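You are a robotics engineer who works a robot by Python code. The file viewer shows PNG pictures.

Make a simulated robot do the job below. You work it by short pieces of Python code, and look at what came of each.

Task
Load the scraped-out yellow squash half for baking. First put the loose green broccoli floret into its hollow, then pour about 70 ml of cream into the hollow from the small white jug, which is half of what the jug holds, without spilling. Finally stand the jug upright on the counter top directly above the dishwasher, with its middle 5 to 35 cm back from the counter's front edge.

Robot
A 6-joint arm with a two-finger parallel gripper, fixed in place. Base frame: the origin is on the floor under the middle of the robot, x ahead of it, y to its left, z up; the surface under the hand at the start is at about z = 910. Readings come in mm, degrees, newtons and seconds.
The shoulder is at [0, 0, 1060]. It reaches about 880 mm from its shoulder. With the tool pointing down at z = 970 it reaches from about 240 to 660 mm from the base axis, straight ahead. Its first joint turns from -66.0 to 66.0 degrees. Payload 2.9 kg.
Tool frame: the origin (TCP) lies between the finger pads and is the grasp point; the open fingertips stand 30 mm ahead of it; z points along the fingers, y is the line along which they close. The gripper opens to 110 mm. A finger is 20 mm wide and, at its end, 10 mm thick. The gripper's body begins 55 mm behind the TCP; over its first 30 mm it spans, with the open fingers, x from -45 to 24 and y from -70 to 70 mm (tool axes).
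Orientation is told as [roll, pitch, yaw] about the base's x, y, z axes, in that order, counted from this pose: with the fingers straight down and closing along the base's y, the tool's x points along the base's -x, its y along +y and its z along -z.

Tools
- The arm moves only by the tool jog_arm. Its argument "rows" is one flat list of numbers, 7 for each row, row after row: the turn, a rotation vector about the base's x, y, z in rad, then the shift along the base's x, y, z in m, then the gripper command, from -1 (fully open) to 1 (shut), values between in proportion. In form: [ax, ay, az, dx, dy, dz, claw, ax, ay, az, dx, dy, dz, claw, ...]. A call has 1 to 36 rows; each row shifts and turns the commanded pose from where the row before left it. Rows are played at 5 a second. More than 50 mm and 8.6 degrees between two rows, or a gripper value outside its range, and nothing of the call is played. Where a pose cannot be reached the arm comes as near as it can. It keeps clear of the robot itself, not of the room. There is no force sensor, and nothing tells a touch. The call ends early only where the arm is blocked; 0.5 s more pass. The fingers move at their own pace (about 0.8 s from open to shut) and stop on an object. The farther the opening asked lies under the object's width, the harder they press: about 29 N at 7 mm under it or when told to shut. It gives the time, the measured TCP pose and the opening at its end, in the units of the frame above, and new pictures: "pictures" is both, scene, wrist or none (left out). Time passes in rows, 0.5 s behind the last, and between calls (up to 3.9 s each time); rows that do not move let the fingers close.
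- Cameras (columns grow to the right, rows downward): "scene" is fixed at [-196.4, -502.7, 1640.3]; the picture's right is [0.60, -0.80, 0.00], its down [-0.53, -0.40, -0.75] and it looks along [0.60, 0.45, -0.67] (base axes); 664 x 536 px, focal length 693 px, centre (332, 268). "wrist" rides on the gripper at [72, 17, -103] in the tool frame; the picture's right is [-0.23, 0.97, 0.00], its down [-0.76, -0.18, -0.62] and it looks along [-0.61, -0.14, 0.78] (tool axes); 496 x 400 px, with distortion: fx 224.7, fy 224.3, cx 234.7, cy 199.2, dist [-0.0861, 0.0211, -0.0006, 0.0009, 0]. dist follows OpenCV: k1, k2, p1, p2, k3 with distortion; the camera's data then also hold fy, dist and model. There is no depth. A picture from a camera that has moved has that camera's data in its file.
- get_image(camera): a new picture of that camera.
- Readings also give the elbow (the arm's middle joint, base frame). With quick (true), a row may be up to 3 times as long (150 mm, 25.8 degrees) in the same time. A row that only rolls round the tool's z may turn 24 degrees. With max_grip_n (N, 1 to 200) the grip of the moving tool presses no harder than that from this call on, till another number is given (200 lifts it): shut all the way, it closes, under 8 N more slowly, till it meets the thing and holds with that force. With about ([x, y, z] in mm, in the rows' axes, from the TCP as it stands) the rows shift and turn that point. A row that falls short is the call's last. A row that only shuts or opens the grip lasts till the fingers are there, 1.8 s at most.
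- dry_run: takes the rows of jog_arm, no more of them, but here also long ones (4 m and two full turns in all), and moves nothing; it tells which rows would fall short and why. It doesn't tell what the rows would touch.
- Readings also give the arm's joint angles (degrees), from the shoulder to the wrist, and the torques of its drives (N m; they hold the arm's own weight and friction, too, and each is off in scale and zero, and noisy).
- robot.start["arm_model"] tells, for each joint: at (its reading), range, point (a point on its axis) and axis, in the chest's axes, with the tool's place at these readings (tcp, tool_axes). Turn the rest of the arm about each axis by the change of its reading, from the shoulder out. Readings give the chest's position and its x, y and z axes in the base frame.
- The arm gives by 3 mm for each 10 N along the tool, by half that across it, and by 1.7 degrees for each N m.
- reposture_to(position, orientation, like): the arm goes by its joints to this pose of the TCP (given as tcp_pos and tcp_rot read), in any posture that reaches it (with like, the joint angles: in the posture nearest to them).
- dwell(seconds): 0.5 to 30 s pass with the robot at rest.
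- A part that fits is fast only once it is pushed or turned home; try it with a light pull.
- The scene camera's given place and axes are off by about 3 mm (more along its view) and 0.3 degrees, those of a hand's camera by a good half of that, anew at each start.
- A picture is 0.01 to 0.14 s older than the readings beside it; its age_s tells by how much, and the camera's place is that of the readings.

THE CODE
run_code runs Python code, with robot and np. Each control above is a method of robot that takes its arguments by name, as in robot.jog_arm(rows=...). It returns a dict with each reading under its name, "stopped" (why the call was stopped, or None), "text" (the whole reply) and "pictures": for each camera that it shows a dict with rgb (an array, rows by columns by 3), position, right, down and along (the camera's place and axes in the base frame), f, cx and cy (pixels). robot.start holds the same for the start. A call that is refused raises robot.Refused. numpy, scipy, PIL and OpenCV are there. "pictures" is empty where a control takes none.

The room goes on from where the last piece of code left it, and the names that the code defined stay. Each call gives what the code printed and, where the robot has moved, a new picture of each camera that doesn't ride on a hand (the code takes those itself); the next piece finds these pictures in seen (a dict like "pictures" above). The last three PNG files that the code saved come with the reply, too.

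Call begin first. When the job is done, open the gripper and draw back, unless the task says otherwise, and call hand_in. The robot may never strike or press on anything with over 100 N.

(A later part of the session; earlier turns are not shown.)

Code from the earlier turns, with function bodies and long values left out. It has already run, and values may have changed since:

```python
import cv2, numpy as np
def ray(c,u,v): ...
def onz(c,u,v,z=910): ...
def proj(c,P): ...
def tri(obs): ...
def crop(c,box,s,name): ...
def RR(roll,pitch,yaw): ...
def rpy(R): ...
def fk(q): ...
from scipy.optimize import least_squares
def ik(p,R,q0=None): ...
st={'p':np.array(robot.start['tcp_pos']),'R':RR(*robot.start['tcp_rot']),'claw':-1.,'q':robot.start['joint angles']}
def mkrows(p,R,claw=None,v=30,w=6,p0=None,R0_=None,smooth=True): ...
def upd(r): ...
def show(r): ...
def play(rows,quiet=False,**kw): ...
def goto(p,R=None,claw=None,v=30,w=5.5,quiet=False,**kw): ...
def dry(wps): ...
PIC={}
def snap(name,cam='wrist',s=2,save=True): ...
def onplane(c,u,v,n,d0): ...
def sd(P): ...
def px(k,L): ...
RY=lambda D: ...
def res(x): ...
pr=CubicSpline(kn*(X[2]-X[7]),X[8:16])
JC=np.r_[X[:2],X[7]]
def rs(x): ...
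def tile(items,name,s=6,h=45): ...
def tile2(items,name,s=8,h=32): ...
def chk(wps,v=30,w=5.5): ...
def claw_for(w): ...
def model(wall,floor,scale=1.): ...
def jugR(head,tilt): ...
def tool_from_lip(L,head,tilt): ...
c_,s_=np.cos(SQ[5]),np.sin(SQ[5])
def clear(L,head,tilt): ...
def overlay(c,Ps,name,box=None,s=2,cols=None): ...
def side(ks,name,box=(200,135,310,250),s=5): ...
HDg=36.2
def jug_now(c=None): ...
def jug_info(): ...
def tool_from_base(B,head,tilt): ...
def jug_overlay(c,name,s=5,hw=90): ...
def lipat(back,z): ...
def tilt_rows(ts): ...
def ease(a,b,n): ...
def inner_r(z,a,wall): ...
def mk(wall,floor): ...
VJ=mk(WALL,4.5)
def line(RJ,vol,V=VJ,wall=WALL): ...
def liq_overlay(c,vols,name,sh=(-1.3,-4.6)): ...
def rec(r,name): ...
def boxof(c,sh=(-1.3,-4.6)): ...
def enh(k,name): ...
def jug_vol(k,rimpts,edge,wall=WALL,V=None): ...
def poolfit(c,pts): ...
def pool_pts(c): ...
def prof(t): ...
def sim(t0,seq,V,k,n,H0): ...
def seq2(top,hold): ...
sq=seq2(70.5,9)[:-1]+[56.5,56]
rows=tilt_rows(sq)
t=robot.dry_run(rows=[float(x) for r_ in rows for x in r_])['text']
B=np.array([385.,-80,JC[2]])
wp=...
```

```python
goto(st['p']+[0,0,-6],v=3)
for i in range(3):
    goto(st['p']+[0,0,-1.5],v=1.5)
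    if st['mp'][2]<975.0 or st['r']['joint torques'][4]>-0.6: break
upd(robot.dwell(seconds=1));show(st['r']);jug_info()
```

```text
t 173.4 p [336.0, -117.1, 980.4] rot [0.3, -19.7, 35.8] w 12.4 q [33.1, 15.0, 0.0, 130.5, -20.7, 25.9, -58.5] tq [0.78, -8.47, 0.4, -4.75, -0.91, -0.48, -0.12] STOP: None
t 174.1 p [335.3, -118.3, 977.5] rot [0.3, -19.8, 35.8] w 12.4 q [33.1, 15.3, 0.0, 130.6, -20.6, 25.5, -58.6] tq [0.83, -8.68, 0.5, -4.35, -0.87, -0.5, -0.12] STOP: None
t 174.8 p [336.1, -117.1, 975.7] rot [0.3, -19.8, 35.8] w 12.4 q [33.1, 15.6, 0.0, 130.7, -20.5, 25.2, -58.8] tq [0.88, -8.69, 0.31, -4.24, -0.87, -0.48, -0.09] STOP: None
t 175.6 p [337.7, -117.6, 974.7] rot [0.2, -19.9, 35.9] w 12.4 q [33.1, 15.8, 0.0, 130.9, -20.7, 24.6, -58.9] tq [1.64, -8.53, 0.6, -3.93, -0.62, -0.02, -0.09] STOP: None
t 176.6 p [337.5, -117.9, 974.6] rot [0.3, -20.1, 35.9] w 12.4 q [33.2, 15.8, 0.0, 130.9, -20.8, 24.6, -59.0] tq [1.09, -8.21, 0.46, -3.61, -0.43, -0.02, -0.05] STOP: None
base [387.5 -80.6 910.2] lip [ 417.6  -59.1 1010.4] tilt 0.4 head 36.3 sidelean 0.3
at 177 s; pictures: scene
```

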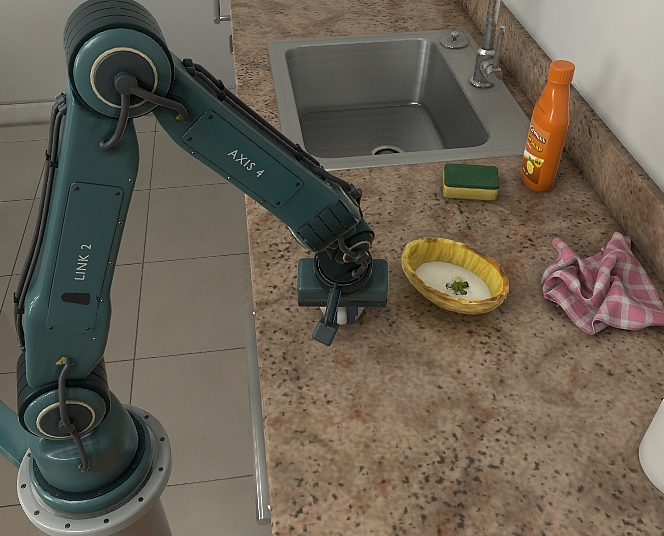

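```python
play([[0,0,0,0,0,0,claw_for(20)]]*3)
play([[0,0,0,0,0,0,claw_for(45)]]*4)
wp=[(st['p']-95*st['R'][:,2],st['R']),(np.array([395,-95,1100.]),RR(0,0,0))];chk(wp)
goto(*wp[0],v=15)
goto(*wp[1],claw=-1,v=25);upd(robot.dwell(seconds=1));c=snap('e1')
goto([490,-200,1070],RR(0,0,-10),v=25) if False else None
goto([500,-195,1100],RR(0,0,-10),v=25);goto([500,-195,1040],v=20);upd(robot.dwell(seconds=1));c=snap('e2')
```

```text
t 177.8 p [336.9, -117.8, 974.1] rot [0.2, -19.6, 35.9] w 19.3 q [32.8, 15.9, 0.0, 130.8, -20.2, 24.8, -58.9] tq [0.88, -8.23, 0.53, -3.46, -0.55, -0.17, -0.09] STOP: None
t 179.2 p [336.9, -117.8, 974.1] rot [0.2, -19.6, 35.9] w 44.7 q [32.8, 15.9, 0.0, 130.8, -20.2, 24.8, -58.9] tq [0.9, -8.05, 0.75, -3.71, -0.56, -0.18, -0.07] STOP: None
every row is in reach 9
t 181.5 p [310.0, -137.2, 1063.6] rot [0.2, -19.6, 35.9] w 44.7 q [39.4, 3.9, 0.0, 125.4, -26.2, 42.7, -56.1] tq [1.19, -6.93, 0.43, -5.1, -0.57, -0.1, -0.03] STOP: None
t 184.6 p [396.3, -95.5, 1098.9] rot [0.0, 0.2, 0.0] w 109.4 q [13.4, 13.4, 0.0, 102.4, 0.2, 64.3, -13.6] tq [0.45, -8.63, 0.53, -5.64, 0.03, 0.15, -0.11] STOP: None
t 187.8 p [501.9, -194.5, 1097.8] rot [0.1, 0.1, -10.3] w 109.4 q [21.3, 33.7, 0.0, 70.8, -0.5, 75.6, -10.6] tq [1.15, -12.89, 0.75, -5.91, -0.13, 0.1, -0.04] STOP: None
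t 189.2 p [499.5, -195.7, 1038.7] rot [0.1, 0.0, -10.1] w 109.4 q [21.4, 36.0, 0.0, 77.8, -0.3, 66.3, -11.0] tq [0.86, -13.88, 0.49, -5.16, -0.02, 0.01, -0.03] STOP: None
at 190 s; pictures: scene, e1.png, e2.png
```

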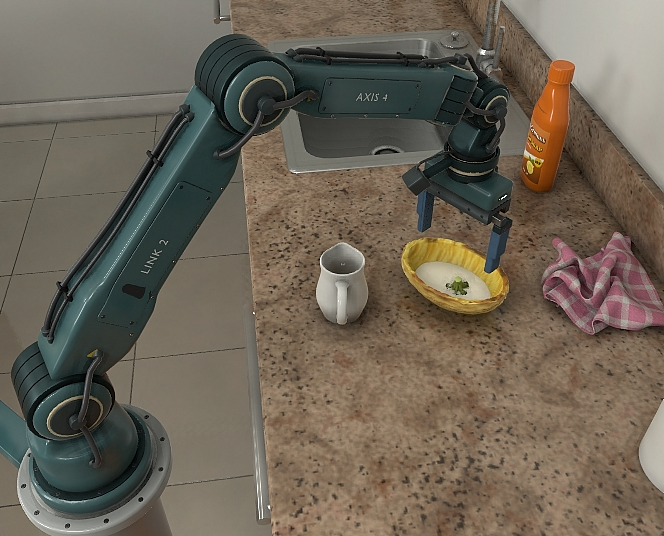

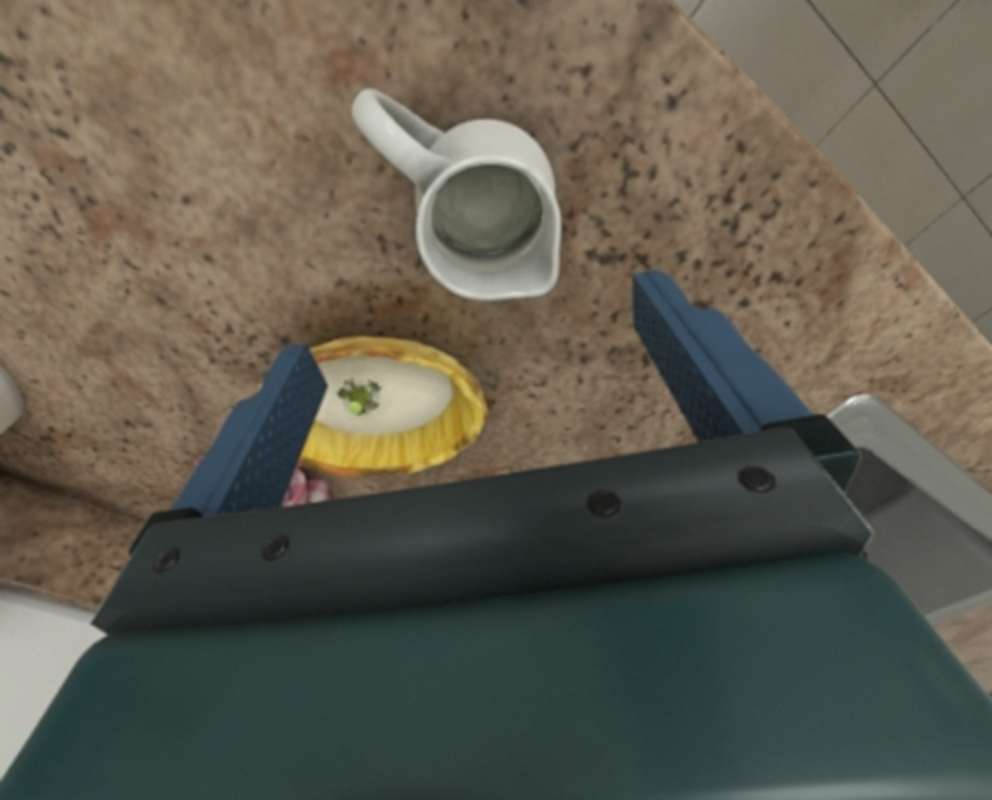

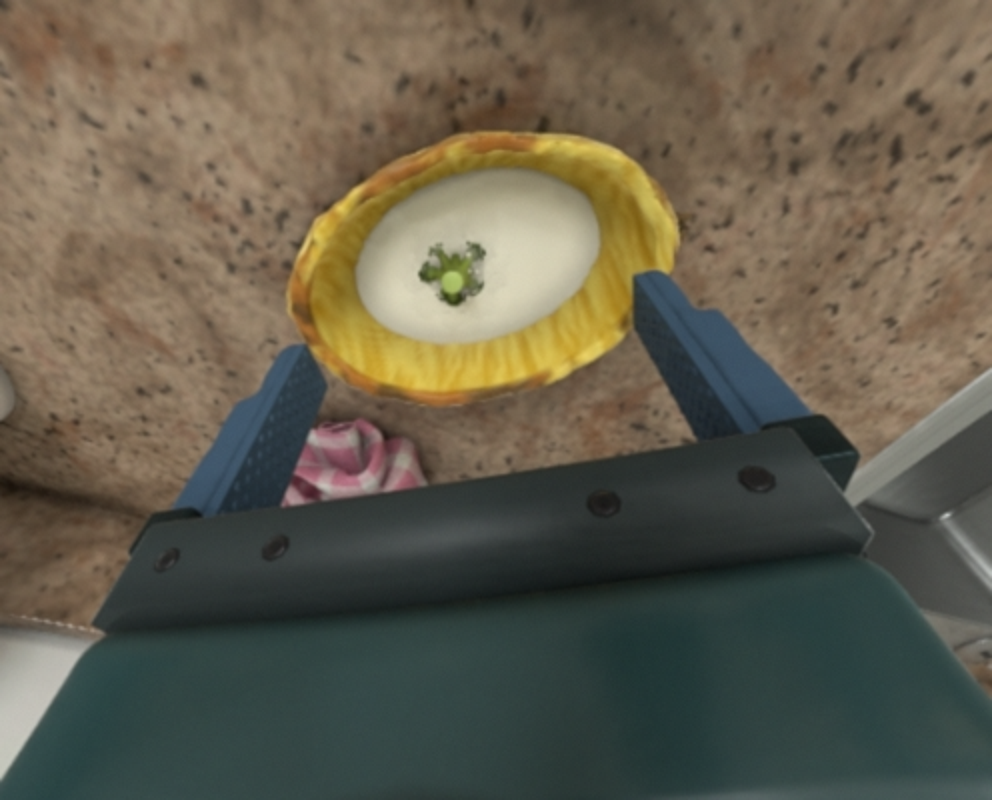

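```python
ob=[ray(PIC['e2'],a/2,b/2) for a,b in [(357,275),(370,232),(410,195),(460,173),(510,168),(565,182),(595,212),(598,250),(570,298),(520,330),(460,342),(400,333),(368,308)]]
ob+=[ray(PIC['e1'],a/2,b/2) for a,b in [(340,358),(380,356),(420,364),(448,380),(453,398),(435,420),(395,433),(350,432)]]
def f(x):
    out=[]
    for o,d in ob:
        P=(o+d*(x[0]-o[2])/d[2])[:2]-x[3:5];u=P@[c_,s_];v=P@[-s_,c_];out.append((np.hypot(u/x[1],v/x[2])-1)*45)
    return out
s=least_squares(f,[940,60,42,507,-194]);z,a,b=s.x[:3];hh=z-924;print(s.x,np.std(s.fun),np.pi*a*b*hh*(3*43-hh)/(3*(2*43-hh))/1000)
goto([500,-195,1110],v=20)
goto([520,-120,1130],RR(0,0,-20),v=25);goto([520,-130,1130],RR(0,5,-80),v=25,w=8);upd(robot.dwell(seconds=1));snap('e3')
goto([390,-69,1290],RR(0,0,0),v=40,w=8);upd(robot.dwell(seconds=2));snap('e4','scene')
c=PIC['e1'];crop(c,(195,50,295,160),9,'a.png')
print('jug',sd(onz(c,489/2,222/2,1010.6)))
```

```text
[ 943.9   57.8   38.6  506.1 -193.3] 1.3547595540898456 76.49500175108363
t 191.7 p [500.5, -195.7, 1110.3] rot [0.1, 0.0, -10.1] w 109.4 q [21.3, 33.2, 0.0, 69.3, -0.6, 77.6, -10.5] tq [0.49, -13.25, 0.71, -5.83, -0.07, 0.12, -0.04] STOP: None
t 193.1 p [523.3, -119.8, 1129.0] rot [-0.1, 0.1, -19.9] w 109.4 q [12.8, 32.7, 0.0, 66.8, 0.6, 80.5, 6.6] tq [1.09, -13.48, 0.45, -5.28, -0.1, -0.08, -0.02] STOP: None
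t 196.0 p [521.3, -132.5, 1129.2] rot [-0.1, 4.7, -80.2] w 109.4 q [20.2, 37.2, 0.0, 59.4, -44.0, 84.1, 103.7] tq [0.63, -13.77, 0.46, -5.36, -0.15, -0.07, -0.12] STOP: None
t 198.0 p [508.7, -125.6, 1144.6] rot [0.2, 4.3, -72.9] w 109.4 q [20.1, 34.9, 0.0, 60.7, -47.4, 85.2, 99.8] tq [1.14, -12.94, 0.55, -5.17, -0.18, -0.03, -0.12] STOP: None
jug [ 210.9  125.1 1010.6]
at 200 s; pictures: scene, e3.png, e4.png, a.png
```

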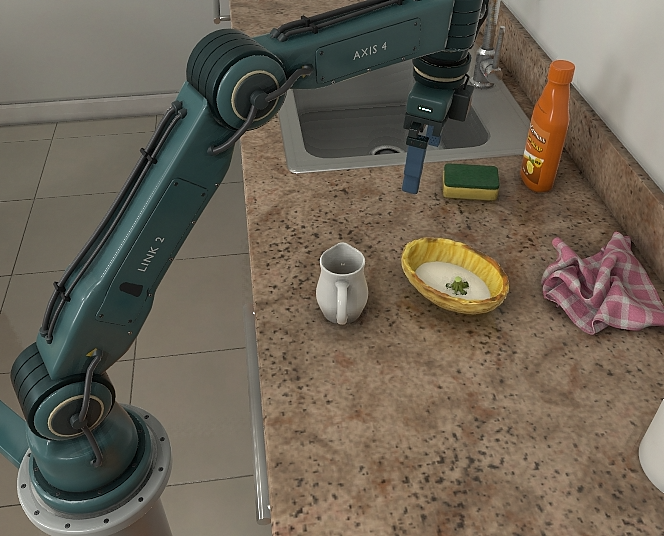

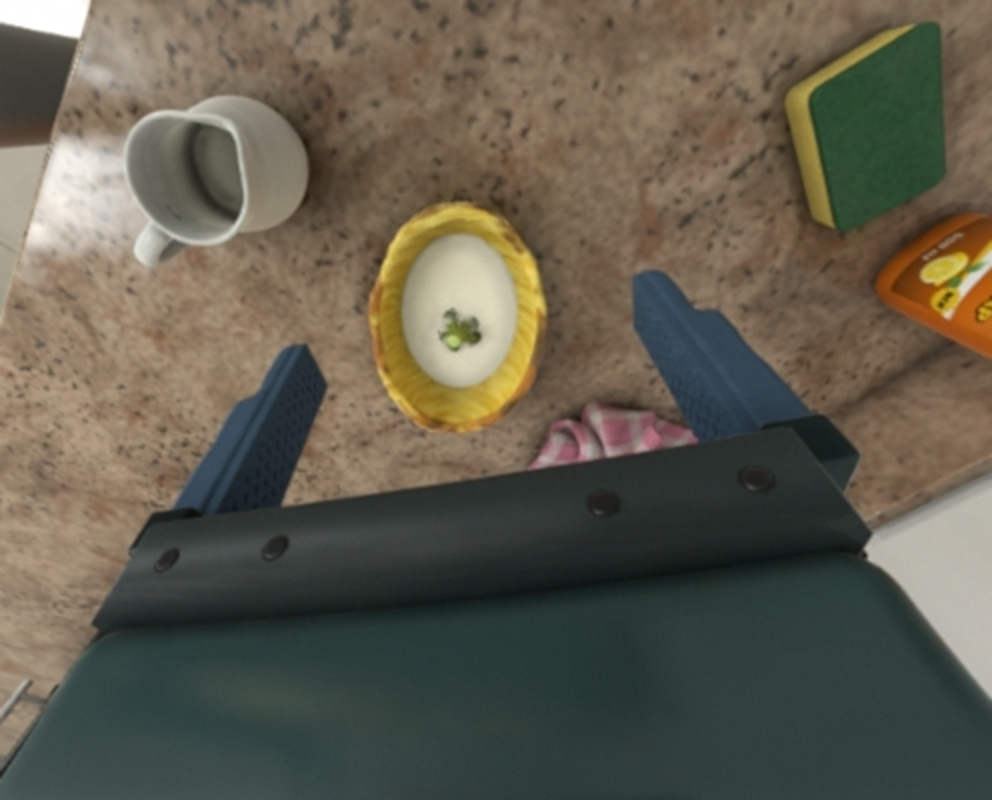

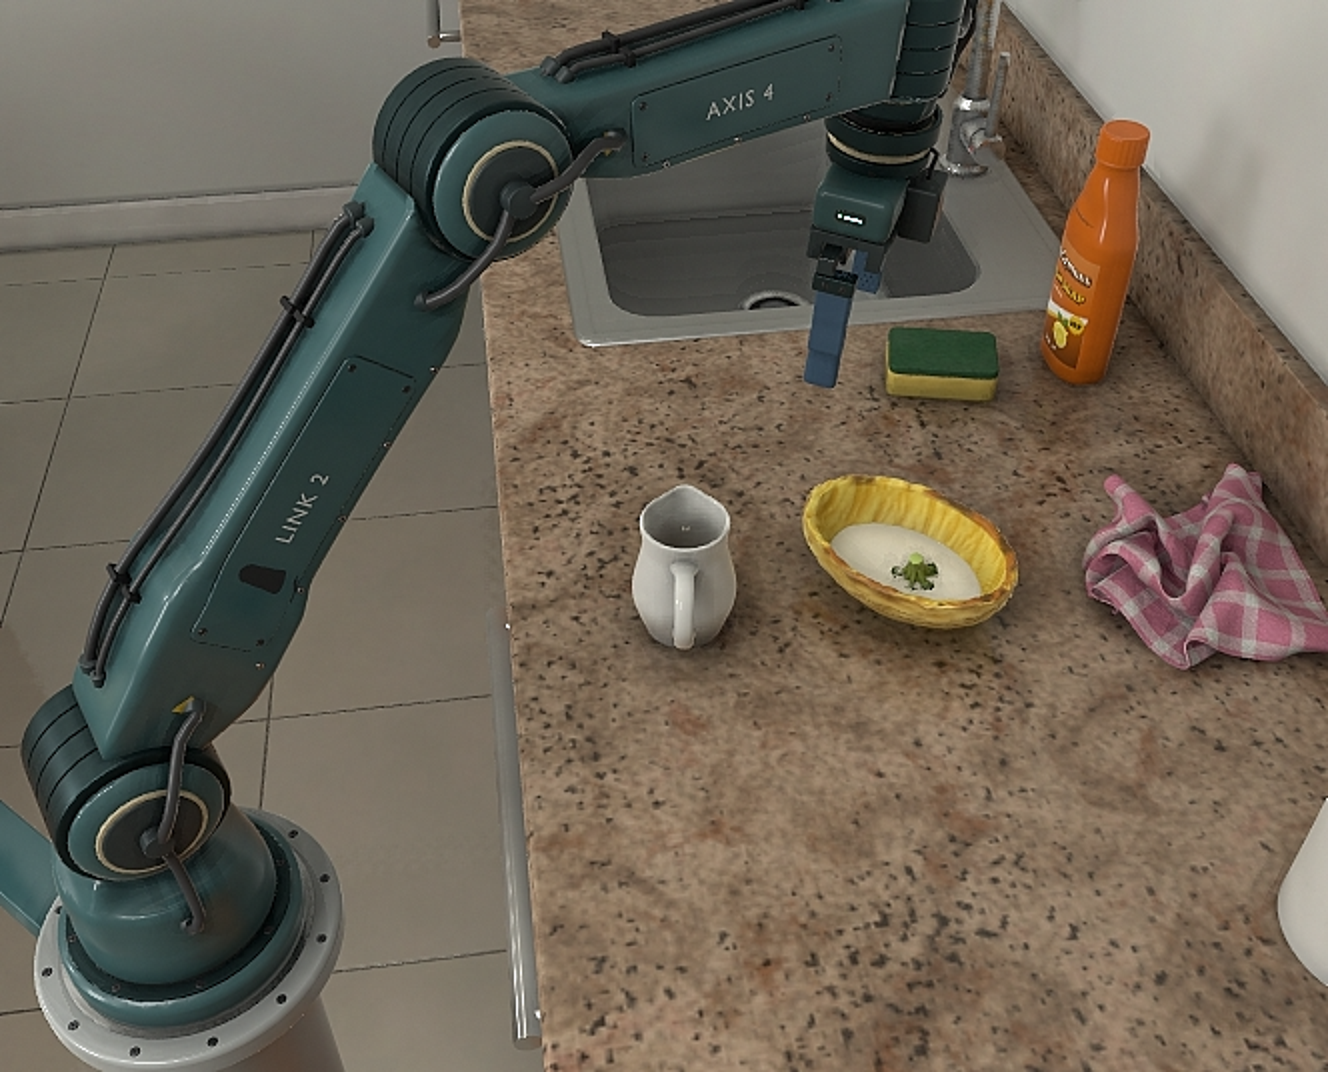

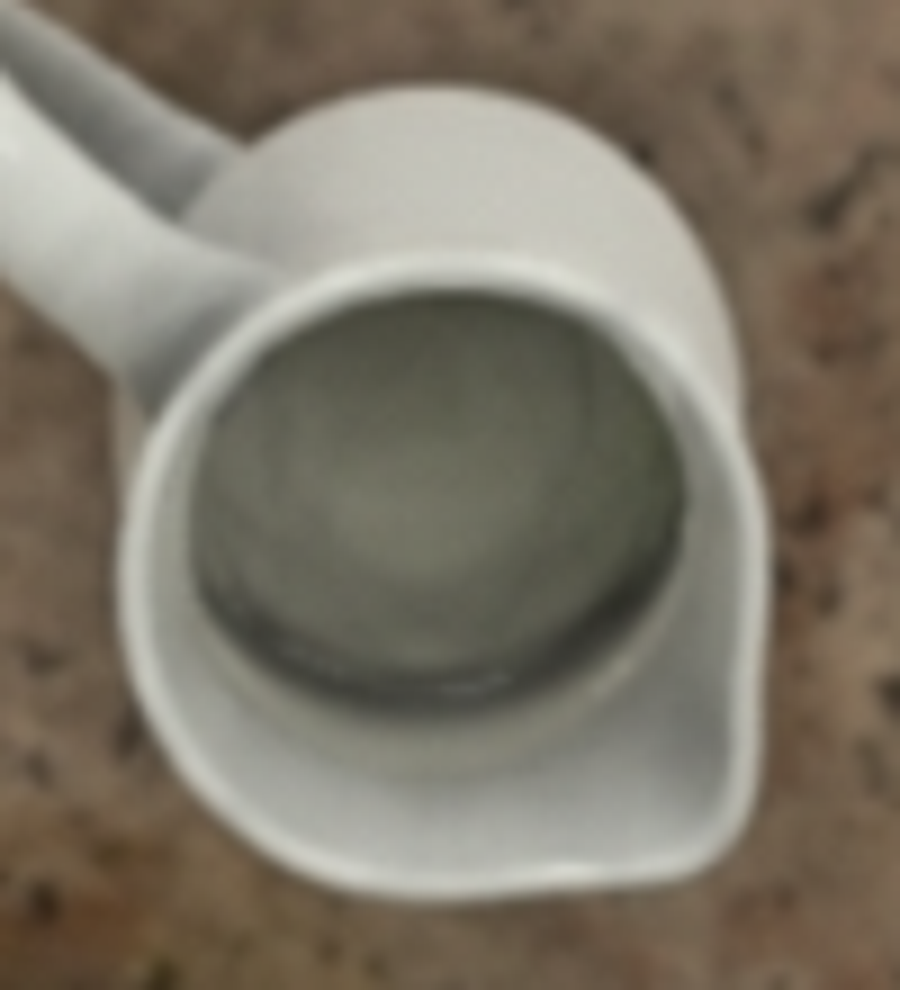

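```python
c=PIC['e1'];o0=onz(c,195+443/9,50+575/9,1010.1)
rp=np.array([onz(c,195+a/9,50+b/9,1010.1)[:2] for a,b in [(440,268),(300,303),(180,405),(130,560),(160,720),(260,840),(590,298),(700,400),(752,520)]])
cc=least_squares(lambda x:np.linalg.norm(rp-x[:2],axis=1)-x[2],[385,-80,29]).x;print(cc,sd(np.r_[cc[:2],910]))
for a,b in [(460,686),(310,662),(500,680)]:
    o,d=ray(c,195+a/9,50+b/9);zs=np.arange(60,5,-.1);P=o+np.outer((zs+910.6-o[2])/d[2],d);f_=np.linalg.norm(P[:,:2]-cc[:2],axis=1)-(pr(zs)-3)
    i=np.where(f_>0)[0];print(zs[i[0]] if len(i) else None,(VJ[:,2]<zs[i[0]]).sum()/1000 if len(i) else None)
st['p']=st['mp'].copy();st['R']=st['mR'].copy()
wp=[(np.array([470,-100,1160.]),RR(0,0,-40)),(np.array([390,-69,1280.]),RR(0,0,0))]
for p,R in wp: print(ik(p,R))
chk(wp)
for p,R in wp: r=goto(p,R,v=25,w=5)
print(r['text'])
```

```text
[386.3 -84.4  29.7] [213.5 129.9 910. ]
30.799999999999585 71.836
30.099999999999575 68.292
31.599999999999596 75.412
(array([ 19.2,  34.1,   0. ,  58.7, -84. ,  90. , 104.8]), 11.7)
(array([ 10.1,   9.1,   0. ,  74.9,   0. ,  96. , -10.1]), 0.0)
every row is in reach 10
t 202.2 p [474.1, -101.2, 1160.8] rot [-1.2, 2.6, -40.6] w 109.4 q [19.2, 34.6, 0.0, 58.2, -84.9, 90.1, 106.2] tq [0.79, -13.11, 0.35, -4.74, -0.03, 0.09, -0.13] STOP: None
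t 205.1 p [389.3, -69.0, 1278.4] rot [0.3, 0.0, 0.1] w 109.4 q [9.7, 9.4, 0.0, 74.3, 2.6, 96.3, -12.3] tq [1.22, -8.56, 0.53, -5.61, -0.12, 0.09, -0.04] STOP: None
time_s: 205.1
tcp_pos: [389.3, -69.0, 1278.4]
tcp_rot: [0.3, 0.0, 0.1]
gripper_width: 109.4
joint angles: [9.7, 9.4, 0.0, 74.3, 2.6, 96.3, -12.3]
joint torques: [1.22, -8.56, 0.53, -5.61, -0.12, 0.09, -0.04]
elbow: [87.0, -14.7, 1418.5]
joints allow a turn about the tool's z of: [180.0, -160.0]
chest position: [1.0, 0.1, 1061.6]
chest axes: [[1.0, 0.0, 0.0], [0.0, 1.0, 0.0], [0.0, 0.0, 1.0]]
at 205 s; pictures: scene
```

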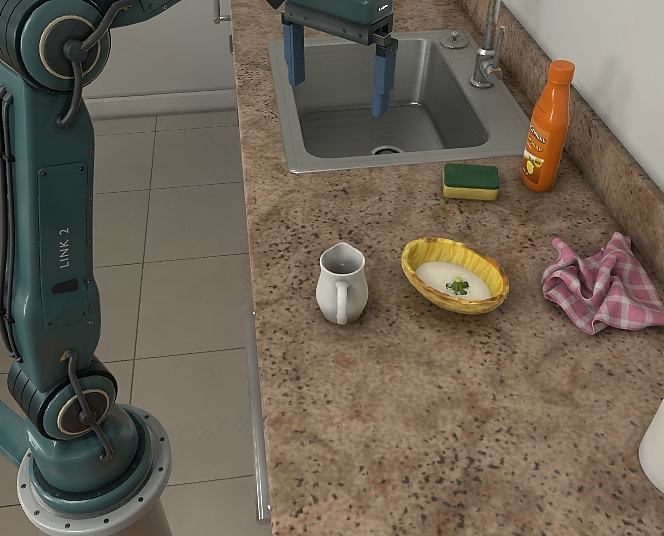

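Request:
hand_in()

```text
Handed in.
```

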